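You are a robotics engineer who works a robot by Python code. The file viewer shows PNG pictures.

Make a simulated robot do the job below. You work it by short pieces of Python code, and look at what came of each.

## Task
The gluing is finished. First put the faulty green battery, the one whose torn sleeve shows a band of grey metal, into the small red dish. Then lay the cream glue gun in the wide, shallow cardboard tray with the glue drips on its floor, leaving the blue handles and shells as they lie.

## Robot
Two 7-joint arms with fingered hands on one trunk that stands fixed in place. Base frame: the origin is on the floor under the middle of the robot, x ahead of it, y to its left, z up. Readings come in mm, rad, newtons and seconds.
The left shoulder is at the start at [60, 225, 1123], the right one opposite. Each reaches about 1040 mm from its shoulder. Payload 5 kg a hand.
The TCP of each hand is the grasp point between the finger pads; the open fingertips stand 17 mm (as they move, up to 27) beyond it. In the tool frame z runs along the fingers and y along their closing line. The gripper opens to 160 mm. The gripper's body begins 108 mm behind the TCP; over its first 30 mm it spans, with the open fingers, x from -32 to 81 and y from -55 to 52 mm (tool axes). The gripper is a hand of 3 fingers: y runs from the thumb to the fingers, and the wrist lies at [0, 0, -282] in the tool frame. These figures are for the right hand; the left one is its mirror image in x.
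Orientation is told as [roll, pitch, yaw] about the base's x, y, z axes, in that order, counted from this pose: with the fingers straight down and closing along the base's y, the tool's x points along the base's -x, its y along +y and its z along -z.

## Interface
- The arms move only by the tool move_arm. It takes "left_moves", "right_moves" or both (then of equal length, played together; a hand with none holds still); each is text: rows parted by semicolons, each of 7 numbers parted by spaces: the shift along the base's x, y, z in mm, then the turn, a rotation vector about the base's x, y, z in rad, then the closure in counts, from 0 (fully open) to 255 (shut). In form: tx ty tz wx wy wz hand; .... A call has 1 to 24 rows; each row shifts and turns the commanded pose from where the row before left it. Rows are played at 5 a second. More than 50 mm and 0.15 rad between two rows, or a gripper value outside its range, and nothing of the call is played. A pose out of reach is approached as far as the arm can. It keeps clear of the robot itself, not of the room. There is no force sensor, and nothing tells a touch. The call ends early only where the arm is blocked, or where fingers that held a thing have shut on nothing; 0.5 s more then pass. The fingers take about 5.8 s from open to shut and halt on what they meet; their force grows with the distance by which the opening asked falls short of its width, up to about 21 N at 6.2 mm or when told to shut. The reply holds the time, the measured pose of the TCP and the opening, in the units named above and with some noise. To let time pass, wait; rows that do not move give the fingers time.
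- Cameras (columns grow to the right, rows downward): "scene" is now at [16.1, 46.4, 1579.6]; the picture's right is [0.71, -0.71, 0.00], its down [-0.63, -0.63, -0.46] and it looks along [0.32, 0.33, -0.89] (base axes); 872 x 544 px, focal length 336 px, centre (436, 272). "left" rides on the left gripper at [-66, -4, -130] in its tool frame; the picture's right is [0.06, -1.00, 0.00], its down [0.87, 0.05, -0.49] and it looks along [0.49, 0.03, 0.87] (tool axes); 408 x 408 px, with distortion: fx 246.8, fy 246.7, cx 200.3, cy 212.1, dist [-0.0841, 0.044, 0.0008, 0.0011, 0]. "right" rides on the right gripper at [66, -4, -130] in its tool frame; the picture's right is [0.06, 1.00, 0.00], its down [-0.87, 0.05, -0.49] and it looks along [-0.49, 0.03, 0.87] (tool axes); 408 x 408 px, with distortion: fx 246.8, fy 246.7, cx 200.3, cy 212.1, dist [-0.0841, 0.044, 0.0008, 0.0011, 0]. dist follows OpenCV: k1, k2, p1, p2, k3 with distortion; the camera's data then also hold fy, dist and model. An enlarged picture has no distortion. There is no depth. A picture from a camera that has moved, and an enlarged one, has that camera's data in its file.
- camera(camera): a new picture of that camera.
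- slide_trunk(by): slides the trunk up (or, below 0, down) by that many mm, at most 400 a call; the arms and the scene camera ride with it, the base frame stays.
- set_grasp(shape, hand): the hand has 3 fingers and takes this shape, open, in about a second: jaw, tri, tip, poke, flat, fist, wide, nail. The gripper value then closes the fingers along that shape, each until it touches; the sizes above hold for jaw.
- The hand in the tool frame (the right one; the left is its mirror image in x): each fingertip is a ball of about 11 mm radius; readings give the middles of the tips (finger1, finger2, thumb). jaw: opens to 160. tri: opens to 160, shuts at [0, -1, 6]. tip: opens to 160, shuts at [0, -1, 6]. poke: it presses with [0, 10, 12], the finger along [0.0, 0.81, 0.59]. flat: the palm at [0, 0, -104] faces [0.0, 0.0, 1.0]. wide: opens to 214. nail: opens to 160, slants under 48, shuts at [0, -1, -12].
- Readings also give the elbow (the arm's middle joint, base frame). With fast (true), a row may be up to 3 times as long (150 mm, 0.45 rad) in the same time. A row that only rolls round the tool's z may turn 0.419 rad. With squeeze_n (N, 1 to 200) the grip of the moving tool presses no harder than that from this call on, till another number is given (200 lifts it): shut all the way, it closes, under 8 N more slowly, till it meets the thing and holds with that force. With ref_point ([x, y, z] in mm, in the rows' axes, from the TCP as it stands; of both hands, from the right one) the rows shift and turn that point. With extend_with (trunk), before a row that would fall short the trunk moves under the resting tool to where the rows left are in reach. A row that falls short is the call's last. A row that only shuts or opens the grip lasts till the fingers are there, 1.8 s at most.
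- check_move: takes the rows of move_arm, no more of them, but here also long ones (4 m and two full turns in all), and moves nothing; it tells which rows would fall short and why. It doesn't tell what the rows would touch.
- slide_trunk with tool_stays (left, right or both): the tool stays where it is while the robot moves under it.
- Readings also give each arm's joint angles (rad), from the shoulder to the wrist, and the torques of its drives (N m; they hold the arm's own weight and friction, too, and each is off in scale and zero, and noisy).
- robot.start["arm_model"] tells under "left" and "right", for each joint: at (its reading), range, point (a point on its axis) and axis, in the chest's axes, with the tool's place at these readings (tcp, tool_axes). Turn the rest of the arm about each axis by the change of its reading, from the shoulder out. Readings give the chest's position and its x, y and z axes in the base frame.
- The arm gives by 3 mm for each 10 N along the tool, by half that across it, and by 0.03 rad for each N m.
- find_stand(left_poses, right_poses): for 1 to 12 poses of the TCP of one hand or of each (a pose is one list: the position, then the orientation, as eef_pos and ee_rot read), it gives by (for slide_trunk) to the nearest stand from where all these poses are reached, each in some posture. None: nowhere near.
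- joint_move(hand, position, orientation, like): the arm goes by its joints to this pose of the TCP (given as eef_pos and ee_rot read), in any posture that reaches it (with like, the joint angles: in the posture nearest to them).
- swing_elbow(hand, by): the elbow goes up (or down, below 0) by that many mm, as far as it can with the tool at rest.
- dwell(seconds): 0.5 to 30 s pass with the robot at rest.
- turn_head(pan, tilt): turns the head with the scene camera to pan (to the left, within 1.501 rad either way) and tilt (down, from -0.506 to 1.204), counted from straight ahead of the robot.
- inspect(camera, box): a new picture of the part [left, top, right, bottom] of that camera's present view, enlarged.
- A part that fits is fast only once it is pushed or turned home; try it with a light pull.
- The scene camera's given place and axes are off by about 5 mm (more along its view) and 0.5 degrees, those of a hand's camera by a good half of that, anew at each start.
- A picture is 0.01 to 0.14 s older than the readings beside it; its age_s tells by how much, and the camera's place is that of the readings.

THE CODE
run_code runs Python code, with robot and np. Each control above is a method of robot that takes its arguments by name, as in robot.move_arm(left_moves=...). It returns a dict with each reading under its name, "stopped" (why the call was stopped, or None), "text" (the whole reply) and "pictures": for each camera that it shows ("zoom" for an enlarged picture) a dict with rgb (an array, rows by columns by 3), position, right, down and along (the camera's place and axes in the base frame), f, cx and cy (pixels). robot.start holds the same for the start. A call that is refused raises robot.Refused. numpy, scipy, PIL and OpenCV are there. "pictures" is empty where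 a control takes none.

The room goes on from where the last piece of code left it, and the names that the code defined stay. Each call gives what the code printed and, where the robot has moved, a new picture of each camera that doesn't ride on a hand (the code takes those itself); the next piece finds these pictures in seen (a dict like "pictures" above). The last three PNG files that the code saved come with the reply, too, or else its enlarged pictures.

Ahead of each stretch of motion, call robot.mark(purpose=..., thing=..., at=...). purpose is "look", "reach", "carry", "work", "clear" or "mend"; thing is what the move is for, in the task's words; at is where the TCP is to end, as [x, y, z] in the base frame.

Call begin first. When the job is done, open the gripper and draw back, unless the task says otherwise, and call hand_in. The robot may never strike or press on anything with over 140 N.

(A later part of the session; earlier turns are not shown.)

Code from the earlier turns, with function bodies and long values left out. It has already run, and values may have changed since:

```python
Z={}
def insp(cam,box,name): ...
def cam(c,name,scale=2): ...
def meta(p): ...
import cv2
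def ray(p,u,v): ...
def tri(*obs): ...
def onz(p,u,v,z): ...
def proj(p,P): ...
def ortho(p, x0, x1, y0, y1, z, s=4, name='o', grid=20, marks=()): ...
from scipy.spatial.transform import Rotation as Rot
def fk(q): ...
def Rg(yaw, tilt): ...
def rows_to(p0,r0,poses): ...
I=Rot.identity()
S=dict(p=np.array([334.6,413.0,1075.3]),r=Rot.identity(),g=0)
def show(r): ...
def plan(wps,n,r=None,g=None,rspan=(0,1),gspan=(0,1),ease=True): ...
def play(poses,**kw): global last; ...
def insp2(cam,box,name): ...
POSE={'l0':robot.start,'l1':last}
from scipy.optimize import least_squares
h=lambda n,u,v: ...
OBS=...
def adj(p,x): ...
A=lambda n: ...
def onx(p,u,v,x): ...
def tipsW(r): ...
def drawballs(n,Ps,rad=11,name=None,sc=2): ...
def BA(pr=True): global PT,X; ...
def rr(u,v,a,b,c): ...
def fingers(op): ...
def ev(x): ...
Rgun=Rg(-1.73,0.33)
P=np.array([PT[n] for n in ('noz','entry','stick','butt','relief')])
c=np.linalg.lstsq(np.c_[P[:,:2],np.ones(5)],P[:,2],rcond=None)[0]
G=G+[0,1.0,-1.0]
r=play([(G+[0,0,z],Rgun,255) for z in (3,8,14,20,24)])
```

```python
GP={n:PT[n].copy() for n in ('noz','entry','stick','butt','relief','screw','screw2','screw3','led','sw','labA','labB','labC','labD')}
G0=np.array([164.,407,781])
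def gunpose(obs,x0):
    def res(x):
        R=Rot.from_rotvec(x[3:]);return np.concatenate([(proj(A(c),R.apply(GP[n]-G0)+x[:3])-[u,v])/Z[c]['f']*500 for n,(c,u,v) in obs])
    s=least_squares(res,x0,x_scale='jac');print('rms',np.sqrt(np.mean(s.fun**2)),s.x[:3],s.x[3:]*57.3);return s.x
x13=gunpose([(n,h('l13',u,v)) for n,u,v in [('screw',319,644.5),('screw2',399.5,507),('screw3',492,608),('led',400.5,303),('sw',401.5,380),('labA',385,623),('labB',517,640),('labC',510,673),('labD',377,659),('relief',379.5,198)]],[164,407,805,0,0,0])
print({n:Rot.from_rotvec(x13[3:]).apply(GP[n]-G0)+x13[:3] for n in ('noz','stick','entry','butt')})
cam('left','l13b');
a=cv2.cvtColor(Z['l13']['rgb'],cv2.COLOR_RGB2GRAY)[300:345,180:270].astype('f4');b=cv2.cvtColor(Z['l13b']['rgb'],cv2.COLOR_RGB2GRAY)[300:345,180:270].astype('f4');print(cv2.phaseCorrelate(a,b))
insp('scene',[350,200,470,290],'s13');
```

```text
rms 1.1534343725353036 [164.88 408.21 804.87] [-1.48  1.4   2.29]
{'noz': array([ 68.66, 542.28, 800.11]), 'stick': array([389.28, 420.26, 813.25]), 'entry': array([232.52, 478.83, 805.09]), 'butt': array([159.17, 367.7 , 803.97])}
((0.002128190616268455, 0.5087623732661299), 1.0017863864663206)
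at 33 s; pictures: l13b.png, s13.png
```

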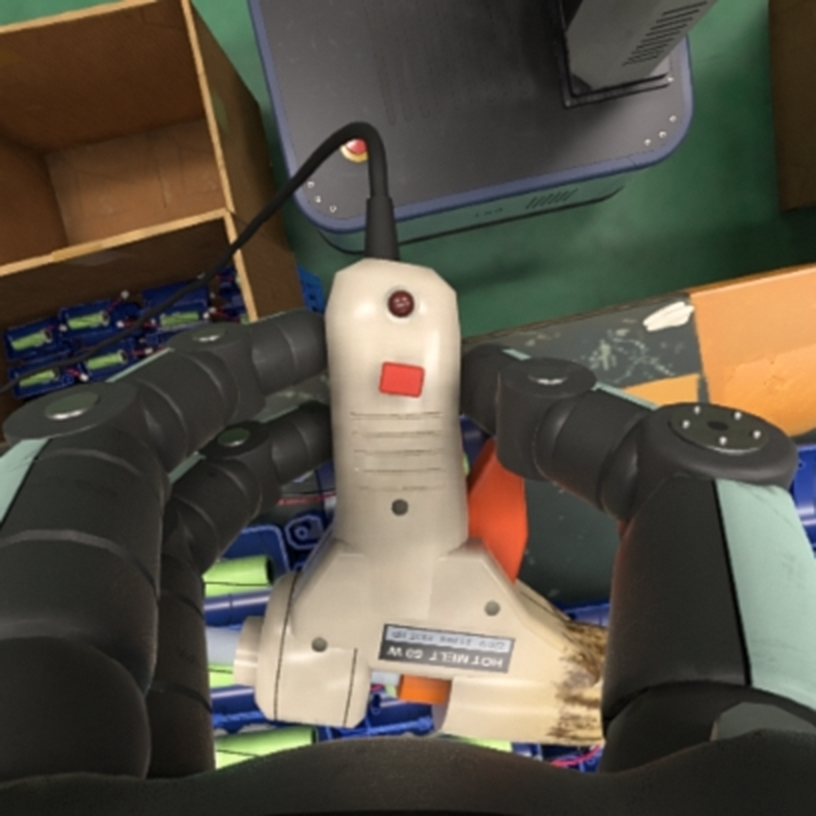

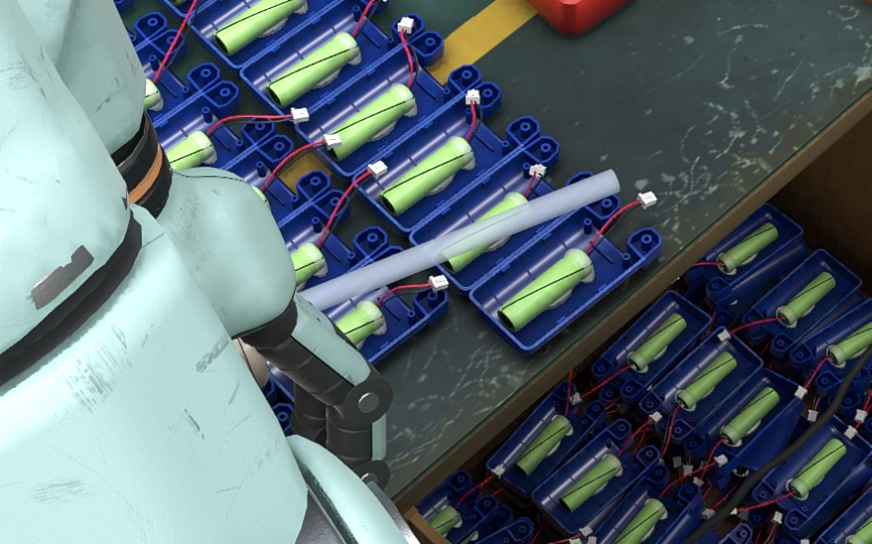

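```python
OUT=np.array([(73,545),(90,549),(110,548),(140,539),(178,522),(207,514),(232,503),(235,495),(240,487),(231,468),(218,457),(192,444),(177,380),(170,369),(161,366),(153.5,351),(152,368),(145,373),(139,381),(148,430),(131,431),(134,460),(139,480),(125,497),(95,512),(80,538)],float)
OUT=np.c_[OUT,np.c_[OUT,np.ones(len(OUT))]@c]
NG=np.array([-c[0],-c[1],1]);NG/=np.linalg.norm(NG)
TC=np.array([onz(A('s10'),u,v,781) for u,v in [(219,357),(390,476),(572,313),(405,211)]]);print(TC)
Tc=TC.mean(0)[:2];Ty=np.arctan2(*(TC[2]+TC[3]-TC[0]-TC[1])[[1,0]]);print(Tc,Ty)
def r2(a): return np.array([[np.cos(a),-np.sin(a)],[np.sin(a),np.cos(a)]])
for d in (0.3,0.4,0.5,0.6,0.7,0.8,0.9):
    Q=(OUT[:,:2]-G0[:2])@r2(d-Ty).T
    v0=90-Q[:,1].max()-8; u0=-120-Q[:,0].min()+12
    e=(GP['entry']-G0)[:2]@r2(d-Ty).T+[u0,v0];s=(GP['stick']-G0)[:2]@r2(d-Ty).T+[u0,v0]
    F=(np.array([(199,386),(204,415),(127,413)])-G0[:2])@r2(d-Ty).T+[u0,v0]
    print(d,'G',Tc+r2(Ty)@[u0,v0],'relief gap',round(Q[15,1]+v0+90),'butt gap',round(np.delete(Q,15,0)[:,1].min()+v0+90),'stick crosses far wall at v',round(e[1]+(s[1]-e[1])*(120-e[0])/(s[0]-e[0])),'len',round(np.linalg.norm(s-e)*(120-e[0])/(s[0]-e[0])),'end',Tc+r2(Ty)@s,'fingers',F.round().tolist())
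```

```text
[[588.65 605.13 781.  ]
 [594.25 416.49 781.  ]
 [842.37 424.25 781.  ]
 [837.68 611.91 781.  ]]
[715.74 514.45] 0.02924764213399772
0.3 G [733.48 475.53] relief gap -6 butt gap 10 stick crosses far wall at v 38 len 54 end [947.06 544.5 ] fingers [[56.0, -50.0], [53.0, -21.0], [-21.0, -44.0]]
0.4 G [743.52 481.93] relief gap 1 butt gap 16 stick crosses far wall at v 54 len 52 end [949.14 571.88] fingers [[67.0, -40.0], [61.0, -11.0], [-10.0, -41.0]]
0.5 G [752.42 481.1 ] relief gap 1 butt gap 15 stick crosses far wall at v 62 len 52 end [948.04 591.13] fingers [[76.0, -37.0], [68.0, -9.0], [-0.0, -46.0]]
0.6 G [759.89 480.2 ] relief gap 2 butt gap 15 stick crosses far wall at v 69 len 55 end [943.55 609.21] fingers [[84.0, -34.0], [72.0, -7.0], [9.0, -50.0]]
0.7 G [765.82 480.43] relief gap 4 butt gap 16 stick crosses far wall at v 78 len 60 end [935.68 627.12] fingers [[90.0, -30.0], [75.0, -4.0], [16.0, -54.0]]
0.8 G [770.14 481.78] relief gap 8 butt gap 18 stick crosses far wall at v 88 len 68 end [924.51 644.7 ] fingers [[93.0, -25.0], [77.0, -1.0], [23.0, -56.0]]
0.9 G [772.82 484.25] relief gap 14 butt gap 22 stick crosses far wall at v 101 len 79 end [910.15 661.77] fingers [[95.0, -19.0], [76.0, 4.0], [28.0, -56.0]]
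at 33 s; pictures: none, as the robot has not moved
```

```python
print('box corner',tri((A('s_cord'),470,343),('r0',505/2,363/2)))
print('box corner2',tri((A('l0'),522/2,232/2),(A('l10'),252/2,181/2)))
cr=np.array([(678,0),(655,60),(640,120),(630,180),(615,240),(607,310),(604,375),(610,400),(608,440),(615,520),(625,580),(645,618),(678,634)])/2
cs=np.array([(262,458),(300,412),(330,385),(370,340),(392,305),(410,291),(418,268),(445,232),(480,180),(505,145),(520,115),(523,90),(510,70)],float)
t=np.linspace(0,len(cs)-1,400);csi=np.c_[np.interp(t,range(len(cs)),cs[:,0]),np.interp(t,range(len(cs)),cs[:,1])]
sc=A('s_cord')
for u,v in cr:
    best=min((tri(('r0',u,v),(sc,*q)) for q in csi[::3]),key=lambda a:a[1][0]);print(best)
Rw=Rot.from_rotvec(x13[3:])
def target(delta,pitch,roll,Gp,Rw,Gw,tcpR,tcpP):
    a=GP['stick']-GP['noz'];a-=NG*(a@NG);a/=np.linalg.norm(a)
    B0=Rot.from_matrix(np.c_[a,np.cross(NG,a),NG])
    yaw0=np.arctan2(a[1],a[0])
    Rt=Rot.from_euler('ZYX',[yaw0+delta,-pitch,roll])*B0.inv()
    D=Rt*Rw.inv()
    return np.array(Gp)+D.apply(tcpP-Gw),D*tcpR,Rt
Pp,Rp,Rt=target(0.72,np.radians(4.5),np.radians(1.5),(766,483,777),Rw,x13[:3],S['r'],S['p'])
print(Pp,Rp.as_euler('xyz'),{n:Rt.apply(GP[n]-G0)+[766,483,777] for n in ('noz','entry','stick','butt','relief')})
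carry=plan([(185,405,840),(300,398,872),(520,405,885),(700,462,865),Pp+[0,0,50]],24,r=Rp,rspan=(0.3,1))
print(np.array([np.linalg.norm(b[0]-a[0]) for a,b in zip(carry,carry[1:])]))
print(robot.check_move(left_moves=rows_to(S['p'],S['r'],carry))['text'])
print(robot.check_move(left_moves=rows_to(S['p'],S['r'],carry[1::2]+[(Pp,Rp,255),(Pp+[-20,0,120],Rp,255)]))['text'])
```

```text
box corner (array([731.85, 253.96, 494.77]), [1.5, 1.5])
box corner2 (array([291.34, 249.5 , 495.6 ]), [2.4, 2.4])
(array([325.03, 311.14, 651.33]), [0.6, 0.6])
(array([358.03, 327.4 , 599.51]), [0.0, 0.0])
(array([406.1 , 343.95, 559.04]), [0.6, 0.6])
(array([466.84, 331.12, 603.87]), [0.3, 0.3])
(array([535.74, 350.58, 555.32]), [0.7, 0.7])
(array([625.17, 364.99, 552.2 ]), [0.2, 0.2])
(array([707.6 , 372.55, 578.2 ]), [0.2, 0.2])
(array([733.6 , 378.97, 600.25]), [1.0, 1.0])
(array([781.34, 380.06, 628.21]), [0.9, 0.9])
(array([858.1 , 383.1 , 701.74]), [0.8, 0.8])
(array([903.28, 385.86, 762.08]), [0.9, 0.9])
(array([937.21, 410.51, 789.93]), [0.1, 0.1])
(array([917.17, 427.99, 825.45]), [2.2, 2.2])
[765.99 481.81 778.6 ] [ 0.05 -0.32 -1.06] {'noz': array([607.09, 527.  , 768.71]), 'entry': array([774.15, 580.37, 780.74]), 'stick': array([932.52, 632.98, 795.65]), 'butt': array([787.05, 447.94, 775.6 ]), 'relief': array([794.65, 434.66, 776.62])}
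[16.35 16.3  20.32 25.91 30.27 31.95 31.75 33.55 34.93 35.72 35.9  35.46
 34.55 34.42 34.17 33.01 30.83 27.81 24.37 22.09 19.64 16.16 11.95]
every row is in reach
left fingertips at the last pose, as now bent (base frame): [[798.0, 482.0, 829.0], [784.0, 507.0, 819.0], [743.0, 468.0, 823.0]]
every row is in reach
left fingertips at the last pose, as now bent (base frame): [[778.0, 482.0, 899.0], [764.0, 507.0, 889.0], [723.0, 468.0, 893.0]]
at 33 s; pictures: scene
```

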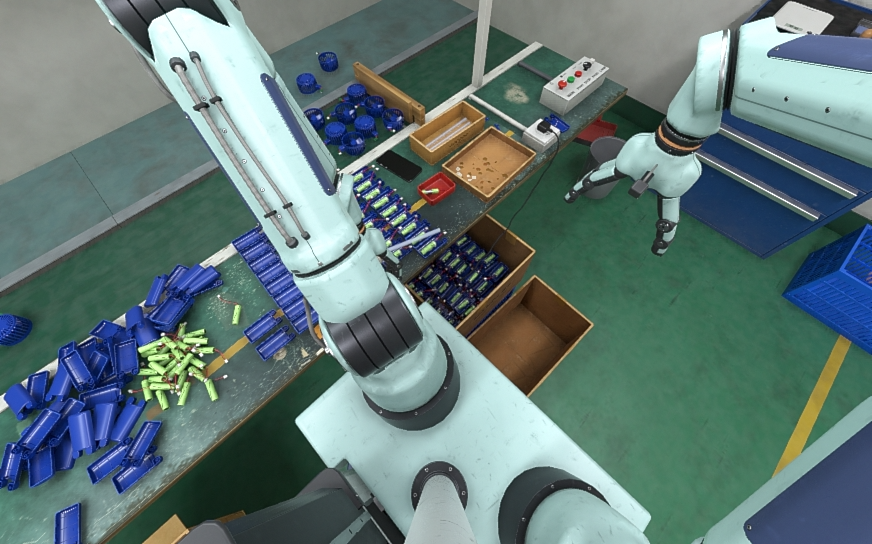

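```python
robot.mark(purpose='carry',thing='cream glue gun',at=Pp.round().tolist())
r=play(carry)
POSE['l14']=r
cam('left','l14')
insp('scene',[430,105,570,215],'s14');
ortho(A('l14'),570,900,380,650,781,s=3,name='o',grid=20);
```

```text
t 38.0 stopped None pos [767.3, 483.0, 828.2] rot [0.047, -0.32, -1.068] gap 34.5
 tips [[-15.0, 26.9, 6.4], [15.5, 28.5, 6.3], [0.9, -27.9, 4.4]] q [0.527, 1.107, 0.215, 0.754, -0.567, 1.274, -0.25] tau [-10.05, -37.3, 5.17, -7.45, 0.62, 0.05, -0.06] elbow [388.4, 445.9, 1198.7] chest [0.4, -0.3, 1124.0]
at 38 s; pictures: scene, l14.png, s14.png, o.png
```

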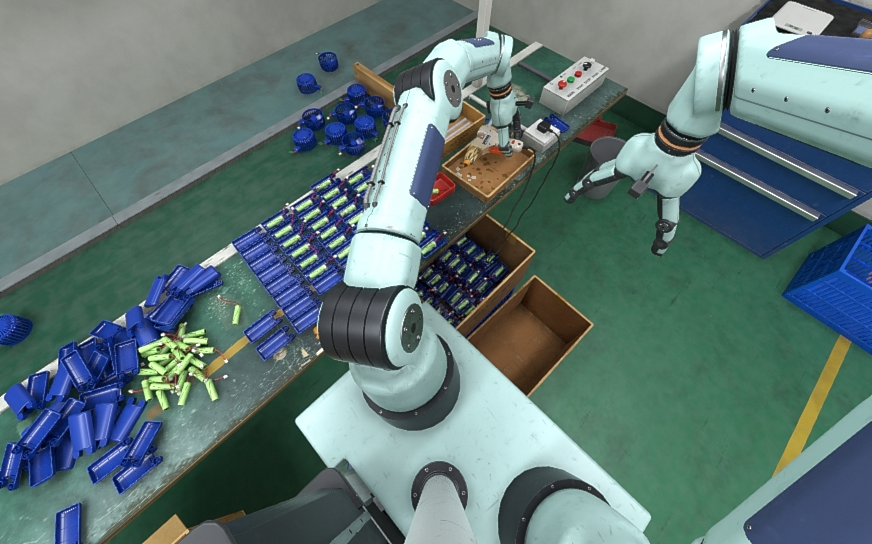

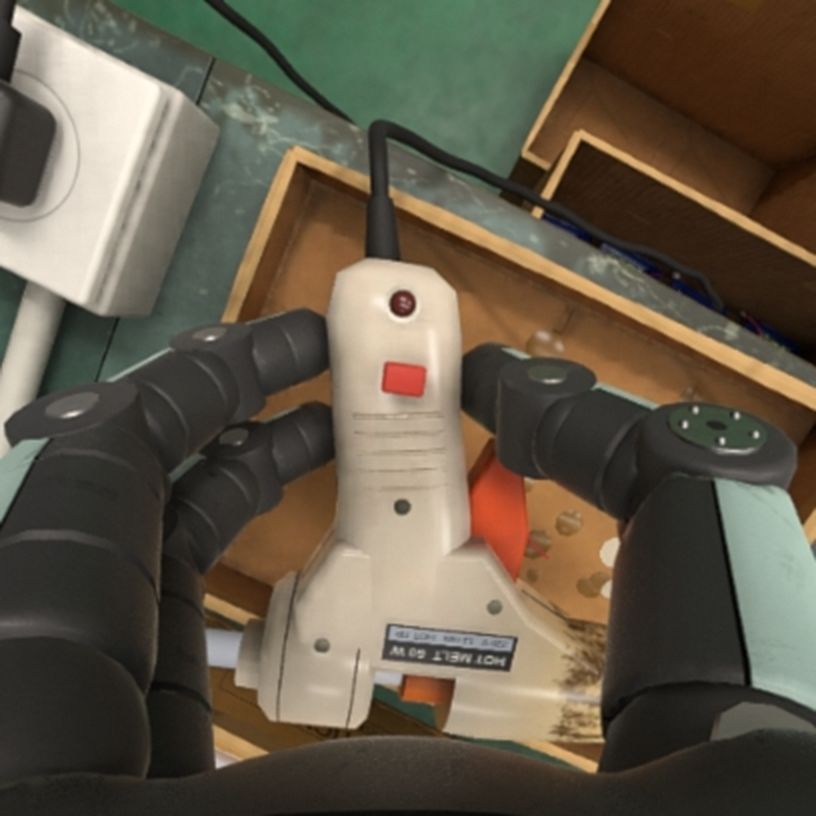

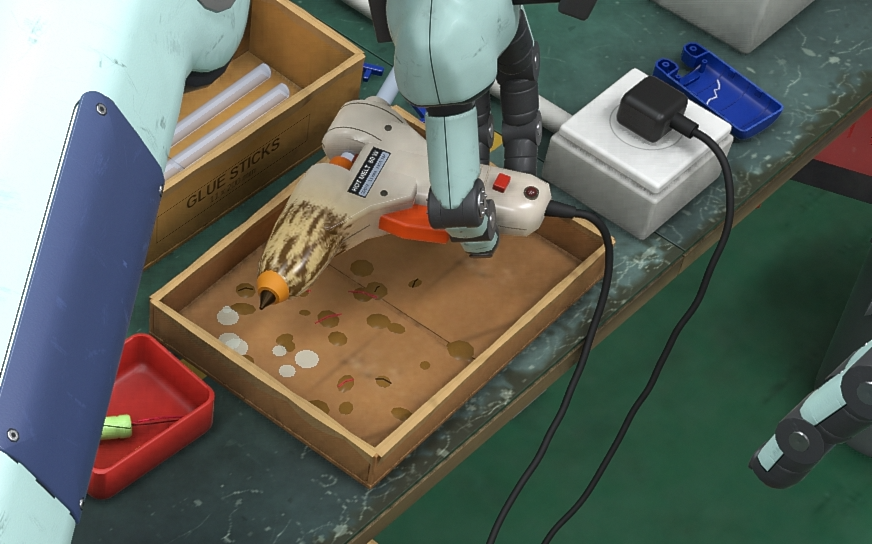

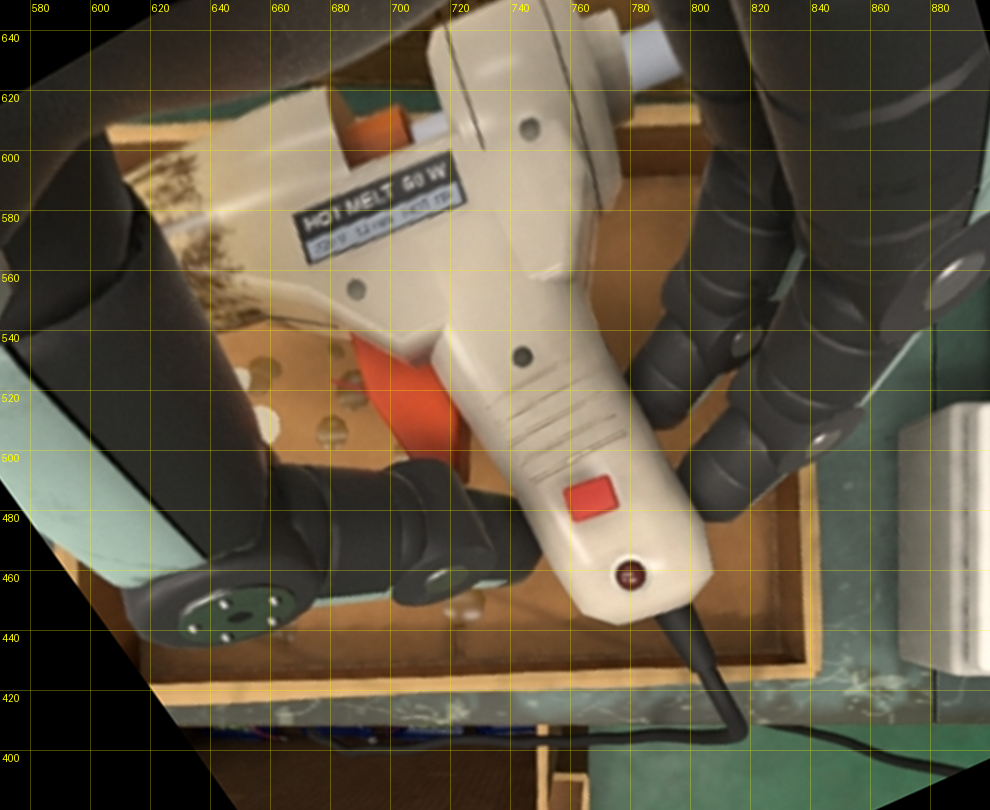

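```python
x14=gunpose([(n,h('l14',u,v)) for n,u,v in [('screw',321.5,645),('screw2',402,506.5),('screw3',494.5,607),('led',402.5,302),('sw',404.5,379.5),('labA',388,624),('labB',519,638),('labC',512,671),('labD',380,659),('relief',379.5,197)]]+[(n,('s14',u,v)) for n,u,v in [('noz',261,309),('screw',388,127),('screw3',384.5,193),('led',531,192),('sw',502,180),('relief',575,211)]],[766,483,827,*Rt.as_rotvec()])
R14=Rot.from_rotvec(x14[3:]);print((R14*Rt.inv()).as_rotvec()*57.3)
print({n:R14.apply(GP[n]-G0)+x14[:3] for n in ('noz','entry','stick','butt','relief')})
W=R14.apply(OUT-G0)+x14[:3];Q=(W[:,:2]-Tc)@r2(-Ty).T;print(Q.min(0),Q.max(0),W[Q[:,1].argmax()])
print('corner',tri((A('l14'),296/2,146/2),(A('s14'),614,241)))
print('rear wall inner',onz(A('l14'),207/2,616/2,781),onz(A('l14'),245/2,636/2,781),'front wall inner',onz(A('l14'),400/2,208/2,781))
```

```text
rms 0.9074247914584853 [767.17 483.84 828.23] [-0.88 -3.11 41.16]
[ 0.39 -1.47 -0.04]
{'noz': array([608.55, 528.01, 816.17]), 'entry': array([775.28, 581.18, 832.84]), 'stick': array([933.25, 633.56, 852.16]), 'butt': array([788.24, 448.77, 827.13]), 'relief': array([795.79, 435.48, 828.26])}
[-107.01  -81.99] [79.31 85.22] [754.89 600.84 833.21]
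corner (array([841.35, 424.18, 780.84]), [0.2, 0.2])
rear wall inner [799.01 619.4  781.  ] [779.62 620.05 781.  ] front wall inner [796.79 427.41 781.  ]
at 38 s; pictures: none, as the robot has not moved
```

```python
Gp=np.array([767,484,778.5])
Pp,Rp,Rt=target(0.72,np.radians(4.6),np.radians(0.5),Gp,R14,x14[:3],S['r'],S['p'])
print(Pp,{n:Rt.apply(GP[n]-G0)+Gp for n in ('noz','entry','stick','butt','relief')})
robot.mark(purpose='carry',thing='cream glue gun',at=Pp.round().tolist())
r=play(plan([Pp],9,r=Rp,rspan=(0,0.6)))
POSE['l15']=r;print(tipsW(r))
cam('left','l15')
insp('scene',[430,105,570,215],'s15');
```

```text
[765.82 481.98 778.93] {'noz': array([608.22, 528.07, 768.38]), 'entry': array([775.26, 581.41, 780.74]), 'stick': array([933.6 , 634.04, 795.92]), 'butt': array([788.01, 448.89, 777.81]), 'relief': array([795.58, 435.63, 779.1 ])}
t 40.7 stopped None pos [767.4, 482.2, 780.4] rot [0.022, -0.325, -1.055] gap 34.4
 tips [[-15.0, 26.9, 6.4], [15.5, 28.5, 6.3], [0.9, -27.9, 4.4]] q [0.538, 1.218, 0.208, 0.641, -0.56, 1.3, -0.288] tau [-9.44, -33.71, 3.05, -6.35, -0.04, -0.1, -0.07] elbow [397.4, 440.6, 1156.5] chest [0.2, -0.5, 1124.0]
[[798.84 481.56 779.69]
 [785.96 507.52 770.08]
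 [743.59 467.84 775.36]]
at 41 s; pictures: scene, l15.png, s15.png
```

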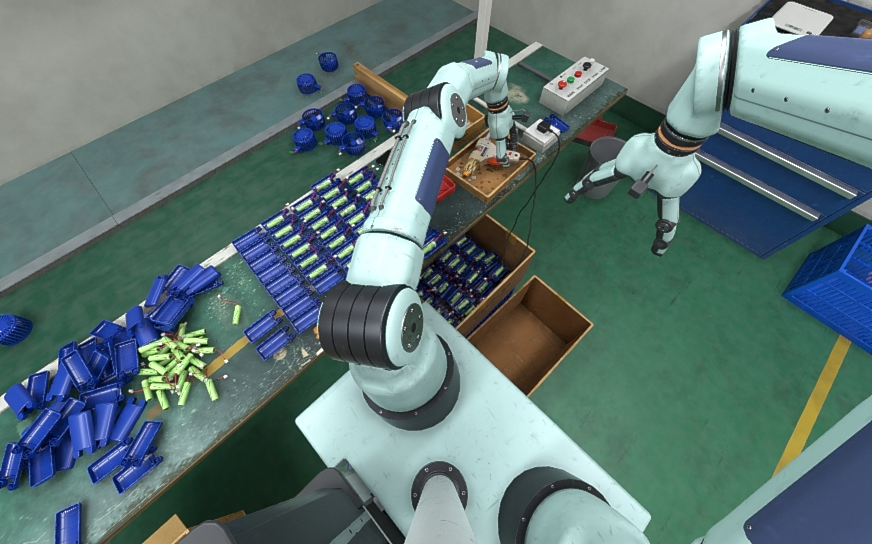

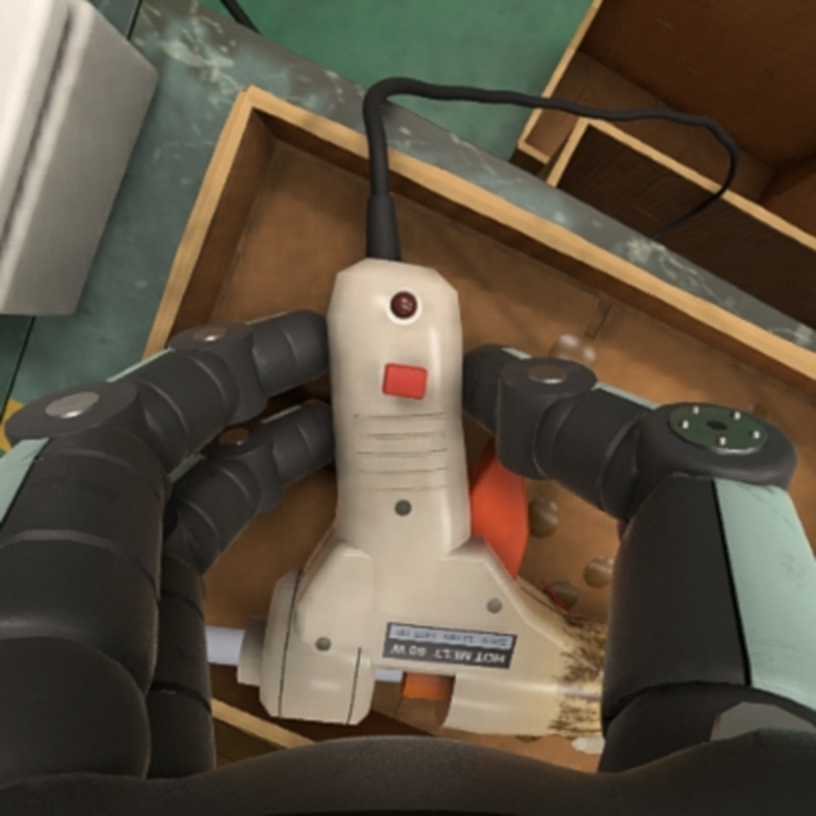

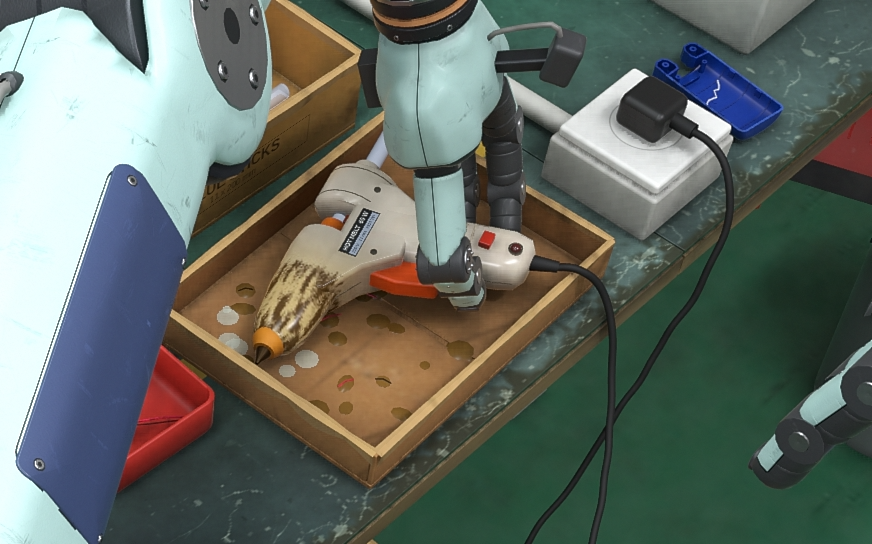

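```python
ax=Rt.apply(GP['stick']-GP['noz']);ax/=np.linalg.norm(ax);piv=Rt.apply(GP['entry']-G0)+Gp
D=Rot.from_rotvec(ax*np.radians(2.6));P2=piv+D.apply(S['p']-piv);print(P2)
robot.mark(purpose='carry',thing='cream glue gun',at=P2.round().tolist())
r=play(plan([P2],2,r=D*S['r']))
robot.mark(purpose='clear',thing='cream glue gun',at=P2.round().tolist())
r=play([(S['p'],S['r'],166)])
cam('left','l16')
insp('scene',[430,105,570,215],'s16');
```

```text
[766.13 482.12 774.79]
t 41.9 stopped None pos [767.8, 483.1, 779.7] rot [0.026, -0.289, -1.053] gap 34.4
 tips [[-15.0, 26.9, 6.4], [15.5, 28.5, 6.3], [0.9, -27.9, 4.4]] q [0.517, 1.218, 0.182, 0.646, -0.578, 1.292, -0.257] tau [-8.58, -31.15, 2.36, -5.3, -0.33, -0.49, -0.03] elbow [405.8, 436.0, 1154.9] chest [0.0, -0.6, 1124.0]
t 43.7 stopped None pos [766.9, 483.1, 777.1] rot [0.03, -0.284, -1.055] gap 58.9
 tips [[-15.3, 37.9, 6.6], [14.8, 44.1, 5.6], [-0.5, -41.0, 4.6]] q [0.517, 1.218, 0.18, 0.654, -0.578, 1.276, -0.246] tau [-9.14, -33.34, 3.26, -5.87, 0.23, -0.13, 0.0] elbow [405.8, 436.0, 1154.9] chest [0.0, -0.5, 1124.0]
at 44 s; pictures: scene, l16.png, s16.png
```

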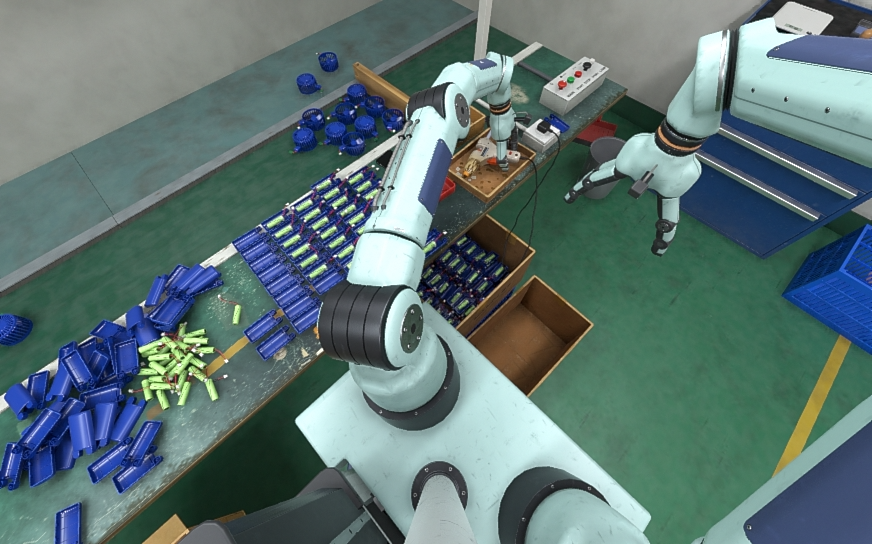

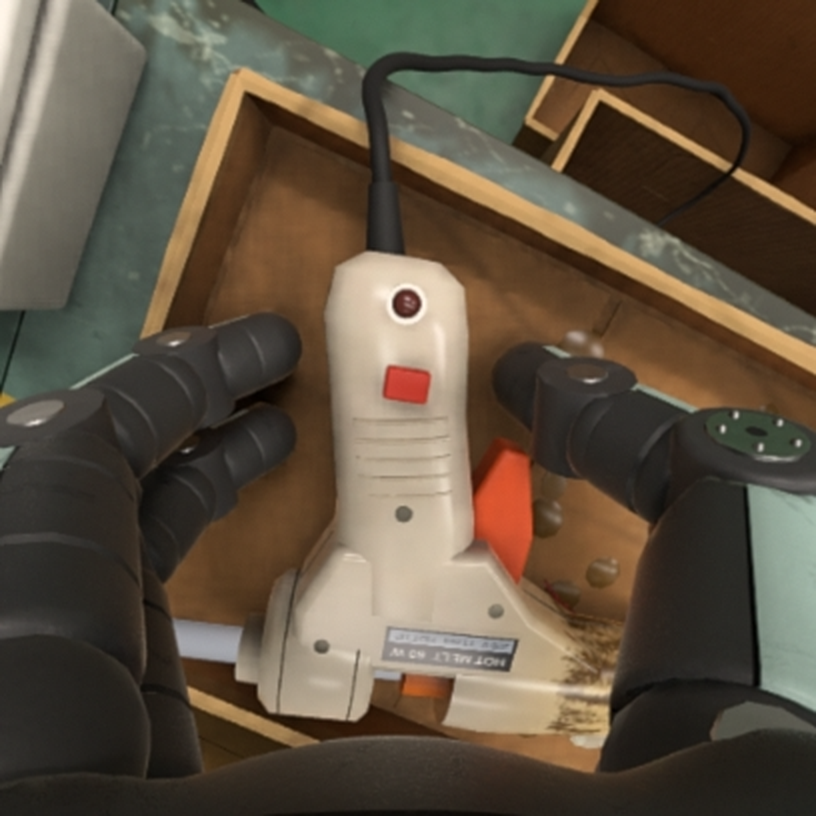

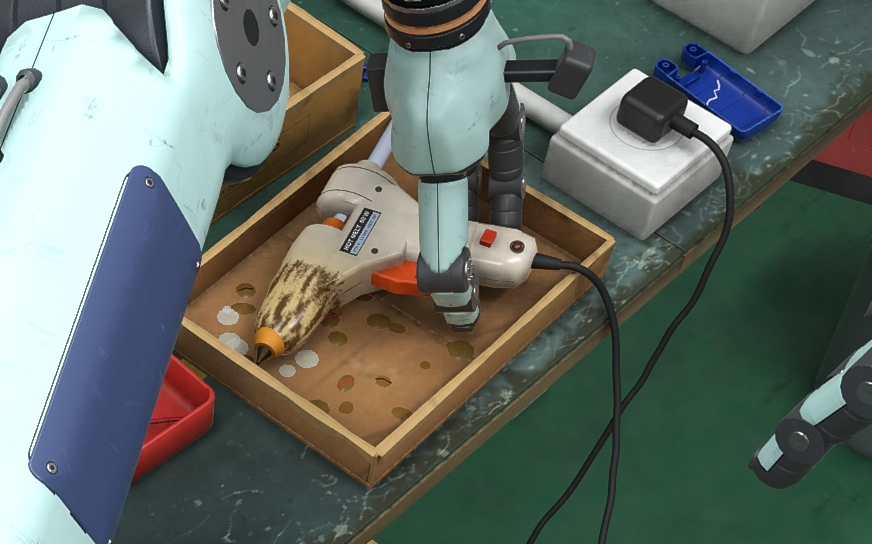

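```python
E=np.array([400,440,1030.])
robot.mark(purpose='clear',thing='cream glue gun',at=E.tolist())
out=plan([S['p']+[0,0,35],S['p']+[-8,0,80],(650,465,950),E],22,r=I,g=0,rspan=(0.2,1),gspan=(0.18,1))
print(robot.check_move(left_moves=rows_to(S['p'],S['r'],out))['text'])
r=play(out)
cam('left','l17')
insp('scene',[415,90,585,225],'s17')
insp2('left',[0,80,260,340],'l17_h');
```

```text
every row is in reach
left fingertips at the last pose, as now bent (base frame): [[415.0, 479.0, 1024.0], [385.0, 484.0, 1024.0], [400.0, 400.0, 1025.0]]
t 48.6 stopped None pos [400.6, 442.0, 1030.2] rot [0.005, 0.001, 0.003] gap 131.9
 tips [[-14.4, 79.0, 6.6], [14.5, 79.4, 7.4], [0.3, -81.1, 5.2]] q [0.288, 0.012, -0.096, 2.103, -0.707, 1.087, 1.131] tau [-2.94, -14.55, 3.43, -6.16, -0.07, 0.23, -0.1] elbow [101.4, 376.6, 1495.4] chest [0.5, -0.3, 1123.3]
at 49 s; pictures: scene, l17.png, s17.png, l17_h.png
```

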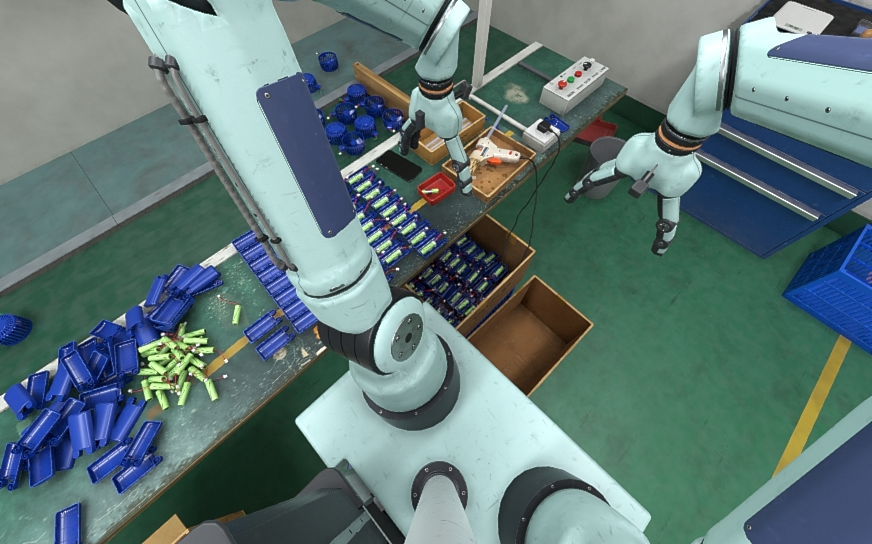

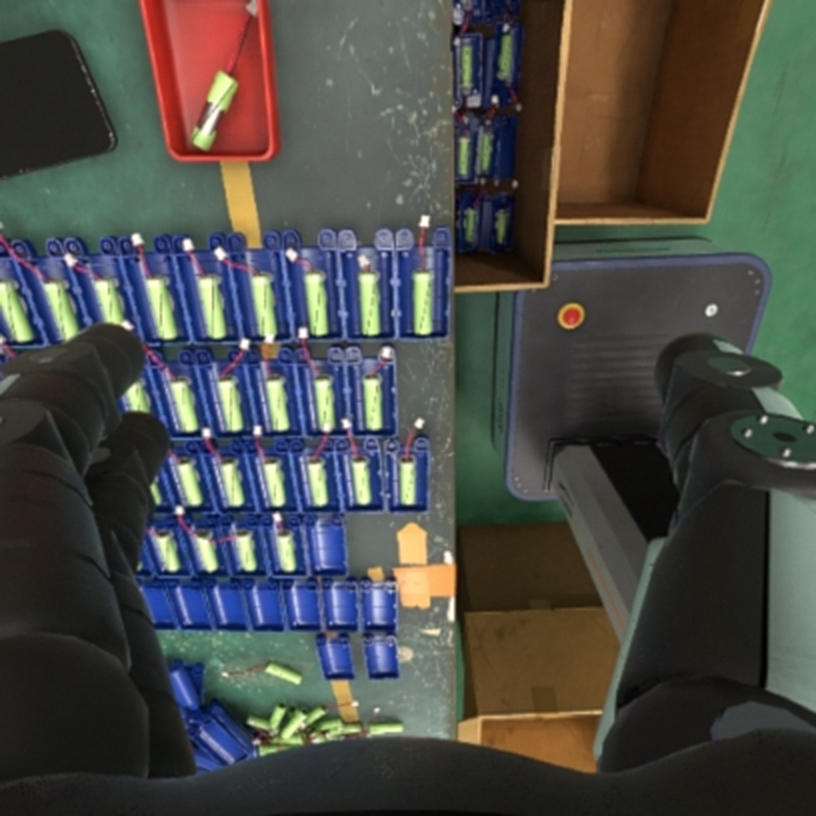

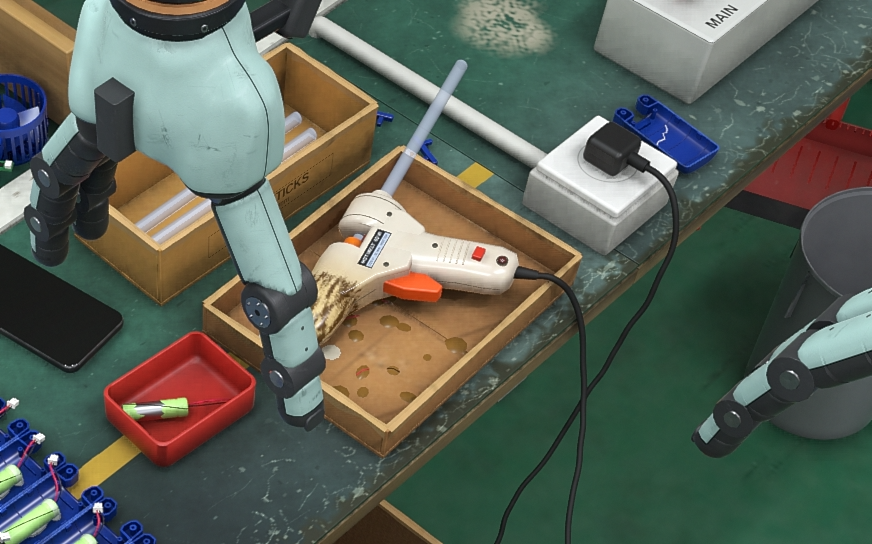

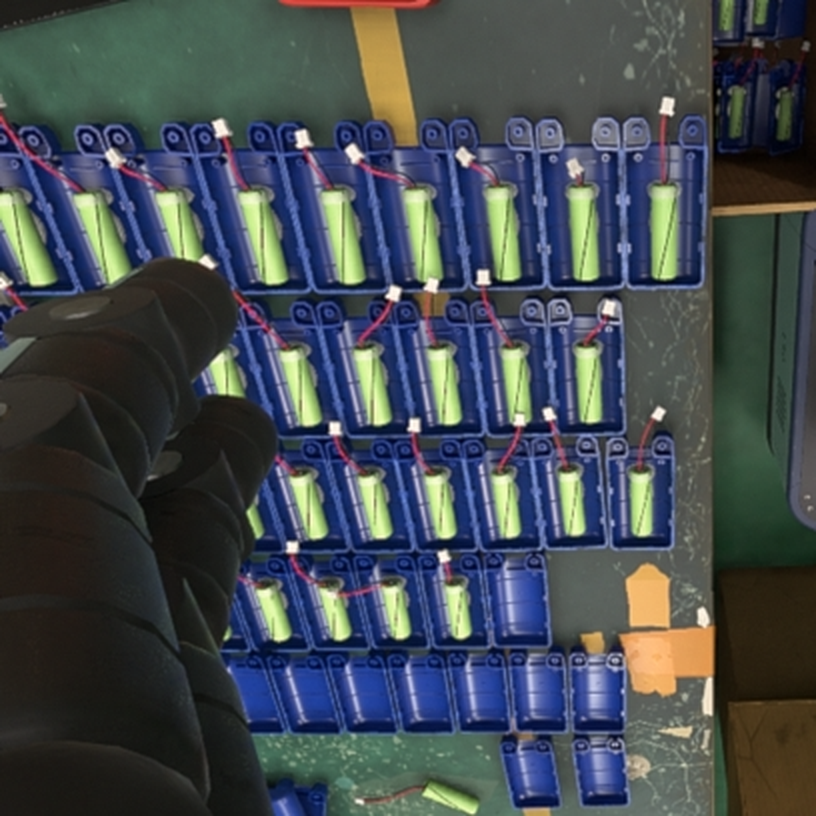

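```python
print('lug now',onz(A('l17_h'),664/2,447/2,PT['lug5'][2]),'was',PT['lug5'],' ref lug',onz(A('l17_h'),692/2,130/2,PT['lug1'][2]),PT['lug1'])
insp('scene',[430,105,570,215],'s18')
a=cv2.cvtColor(Z['s16']['rgb'],cv2.COLOR_RGB2GRAY)[180:270,335:395].astype('f4');b=cv2.cvtColor(Z['s18']['rgb'],cv2.COLOR_RGB2GRAY)[180:270,335:395].astype('f4');print(cv2.phaseCorrelate(a,b))
cam('right','r18');
```

```text
lug now [214.03 429.87 762.65] was [215.8  431.01 762.65]  ref lug [402.38 409.46 763.26] [402.71 409.38 763.26]
((0.045721703984806794, -0.7320299488360291), 0.9602053579577693)
at 49 s; pictures: s18.png, r18.png
```

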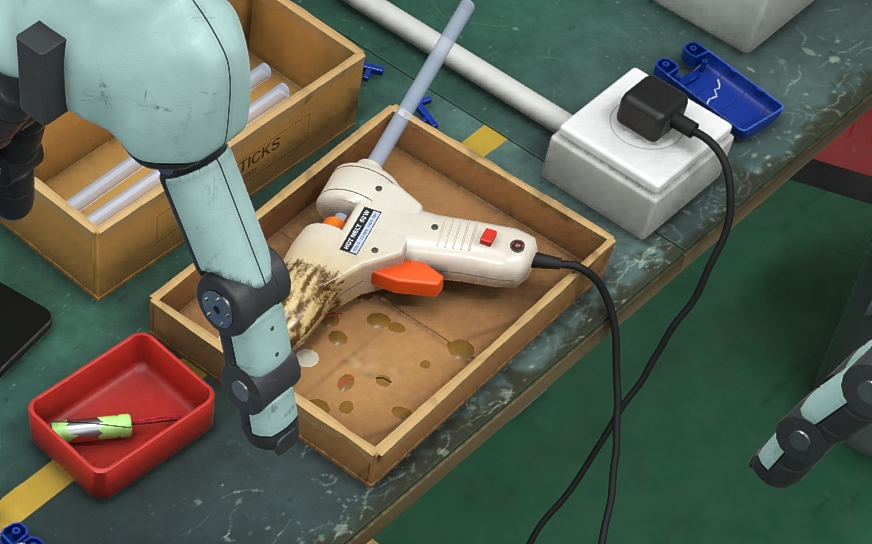

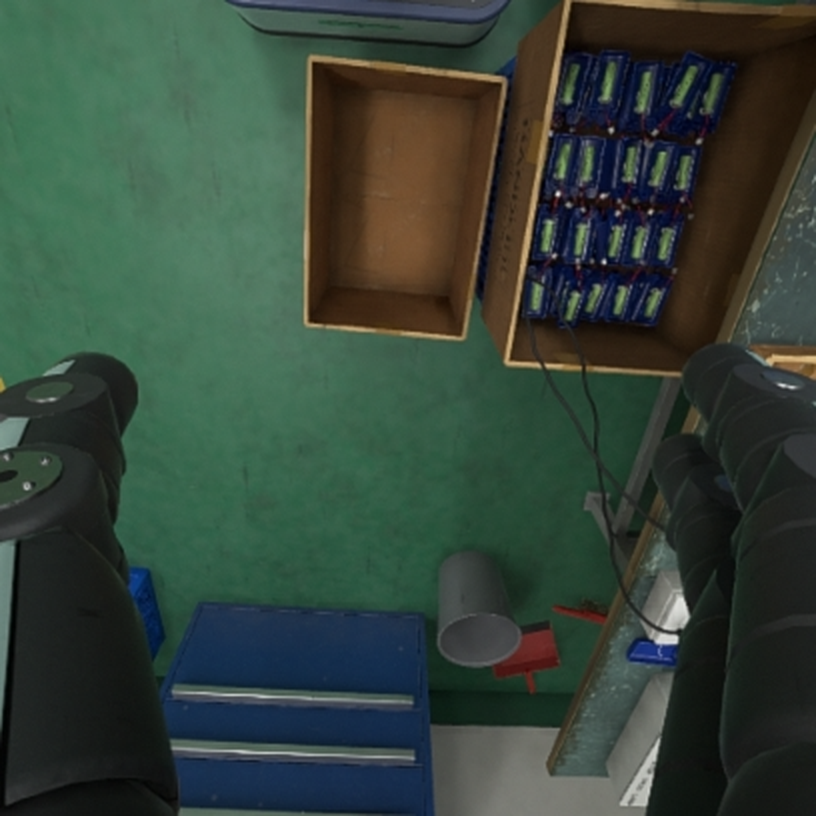

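Request:
hand_in()

```text
Handed in.
```

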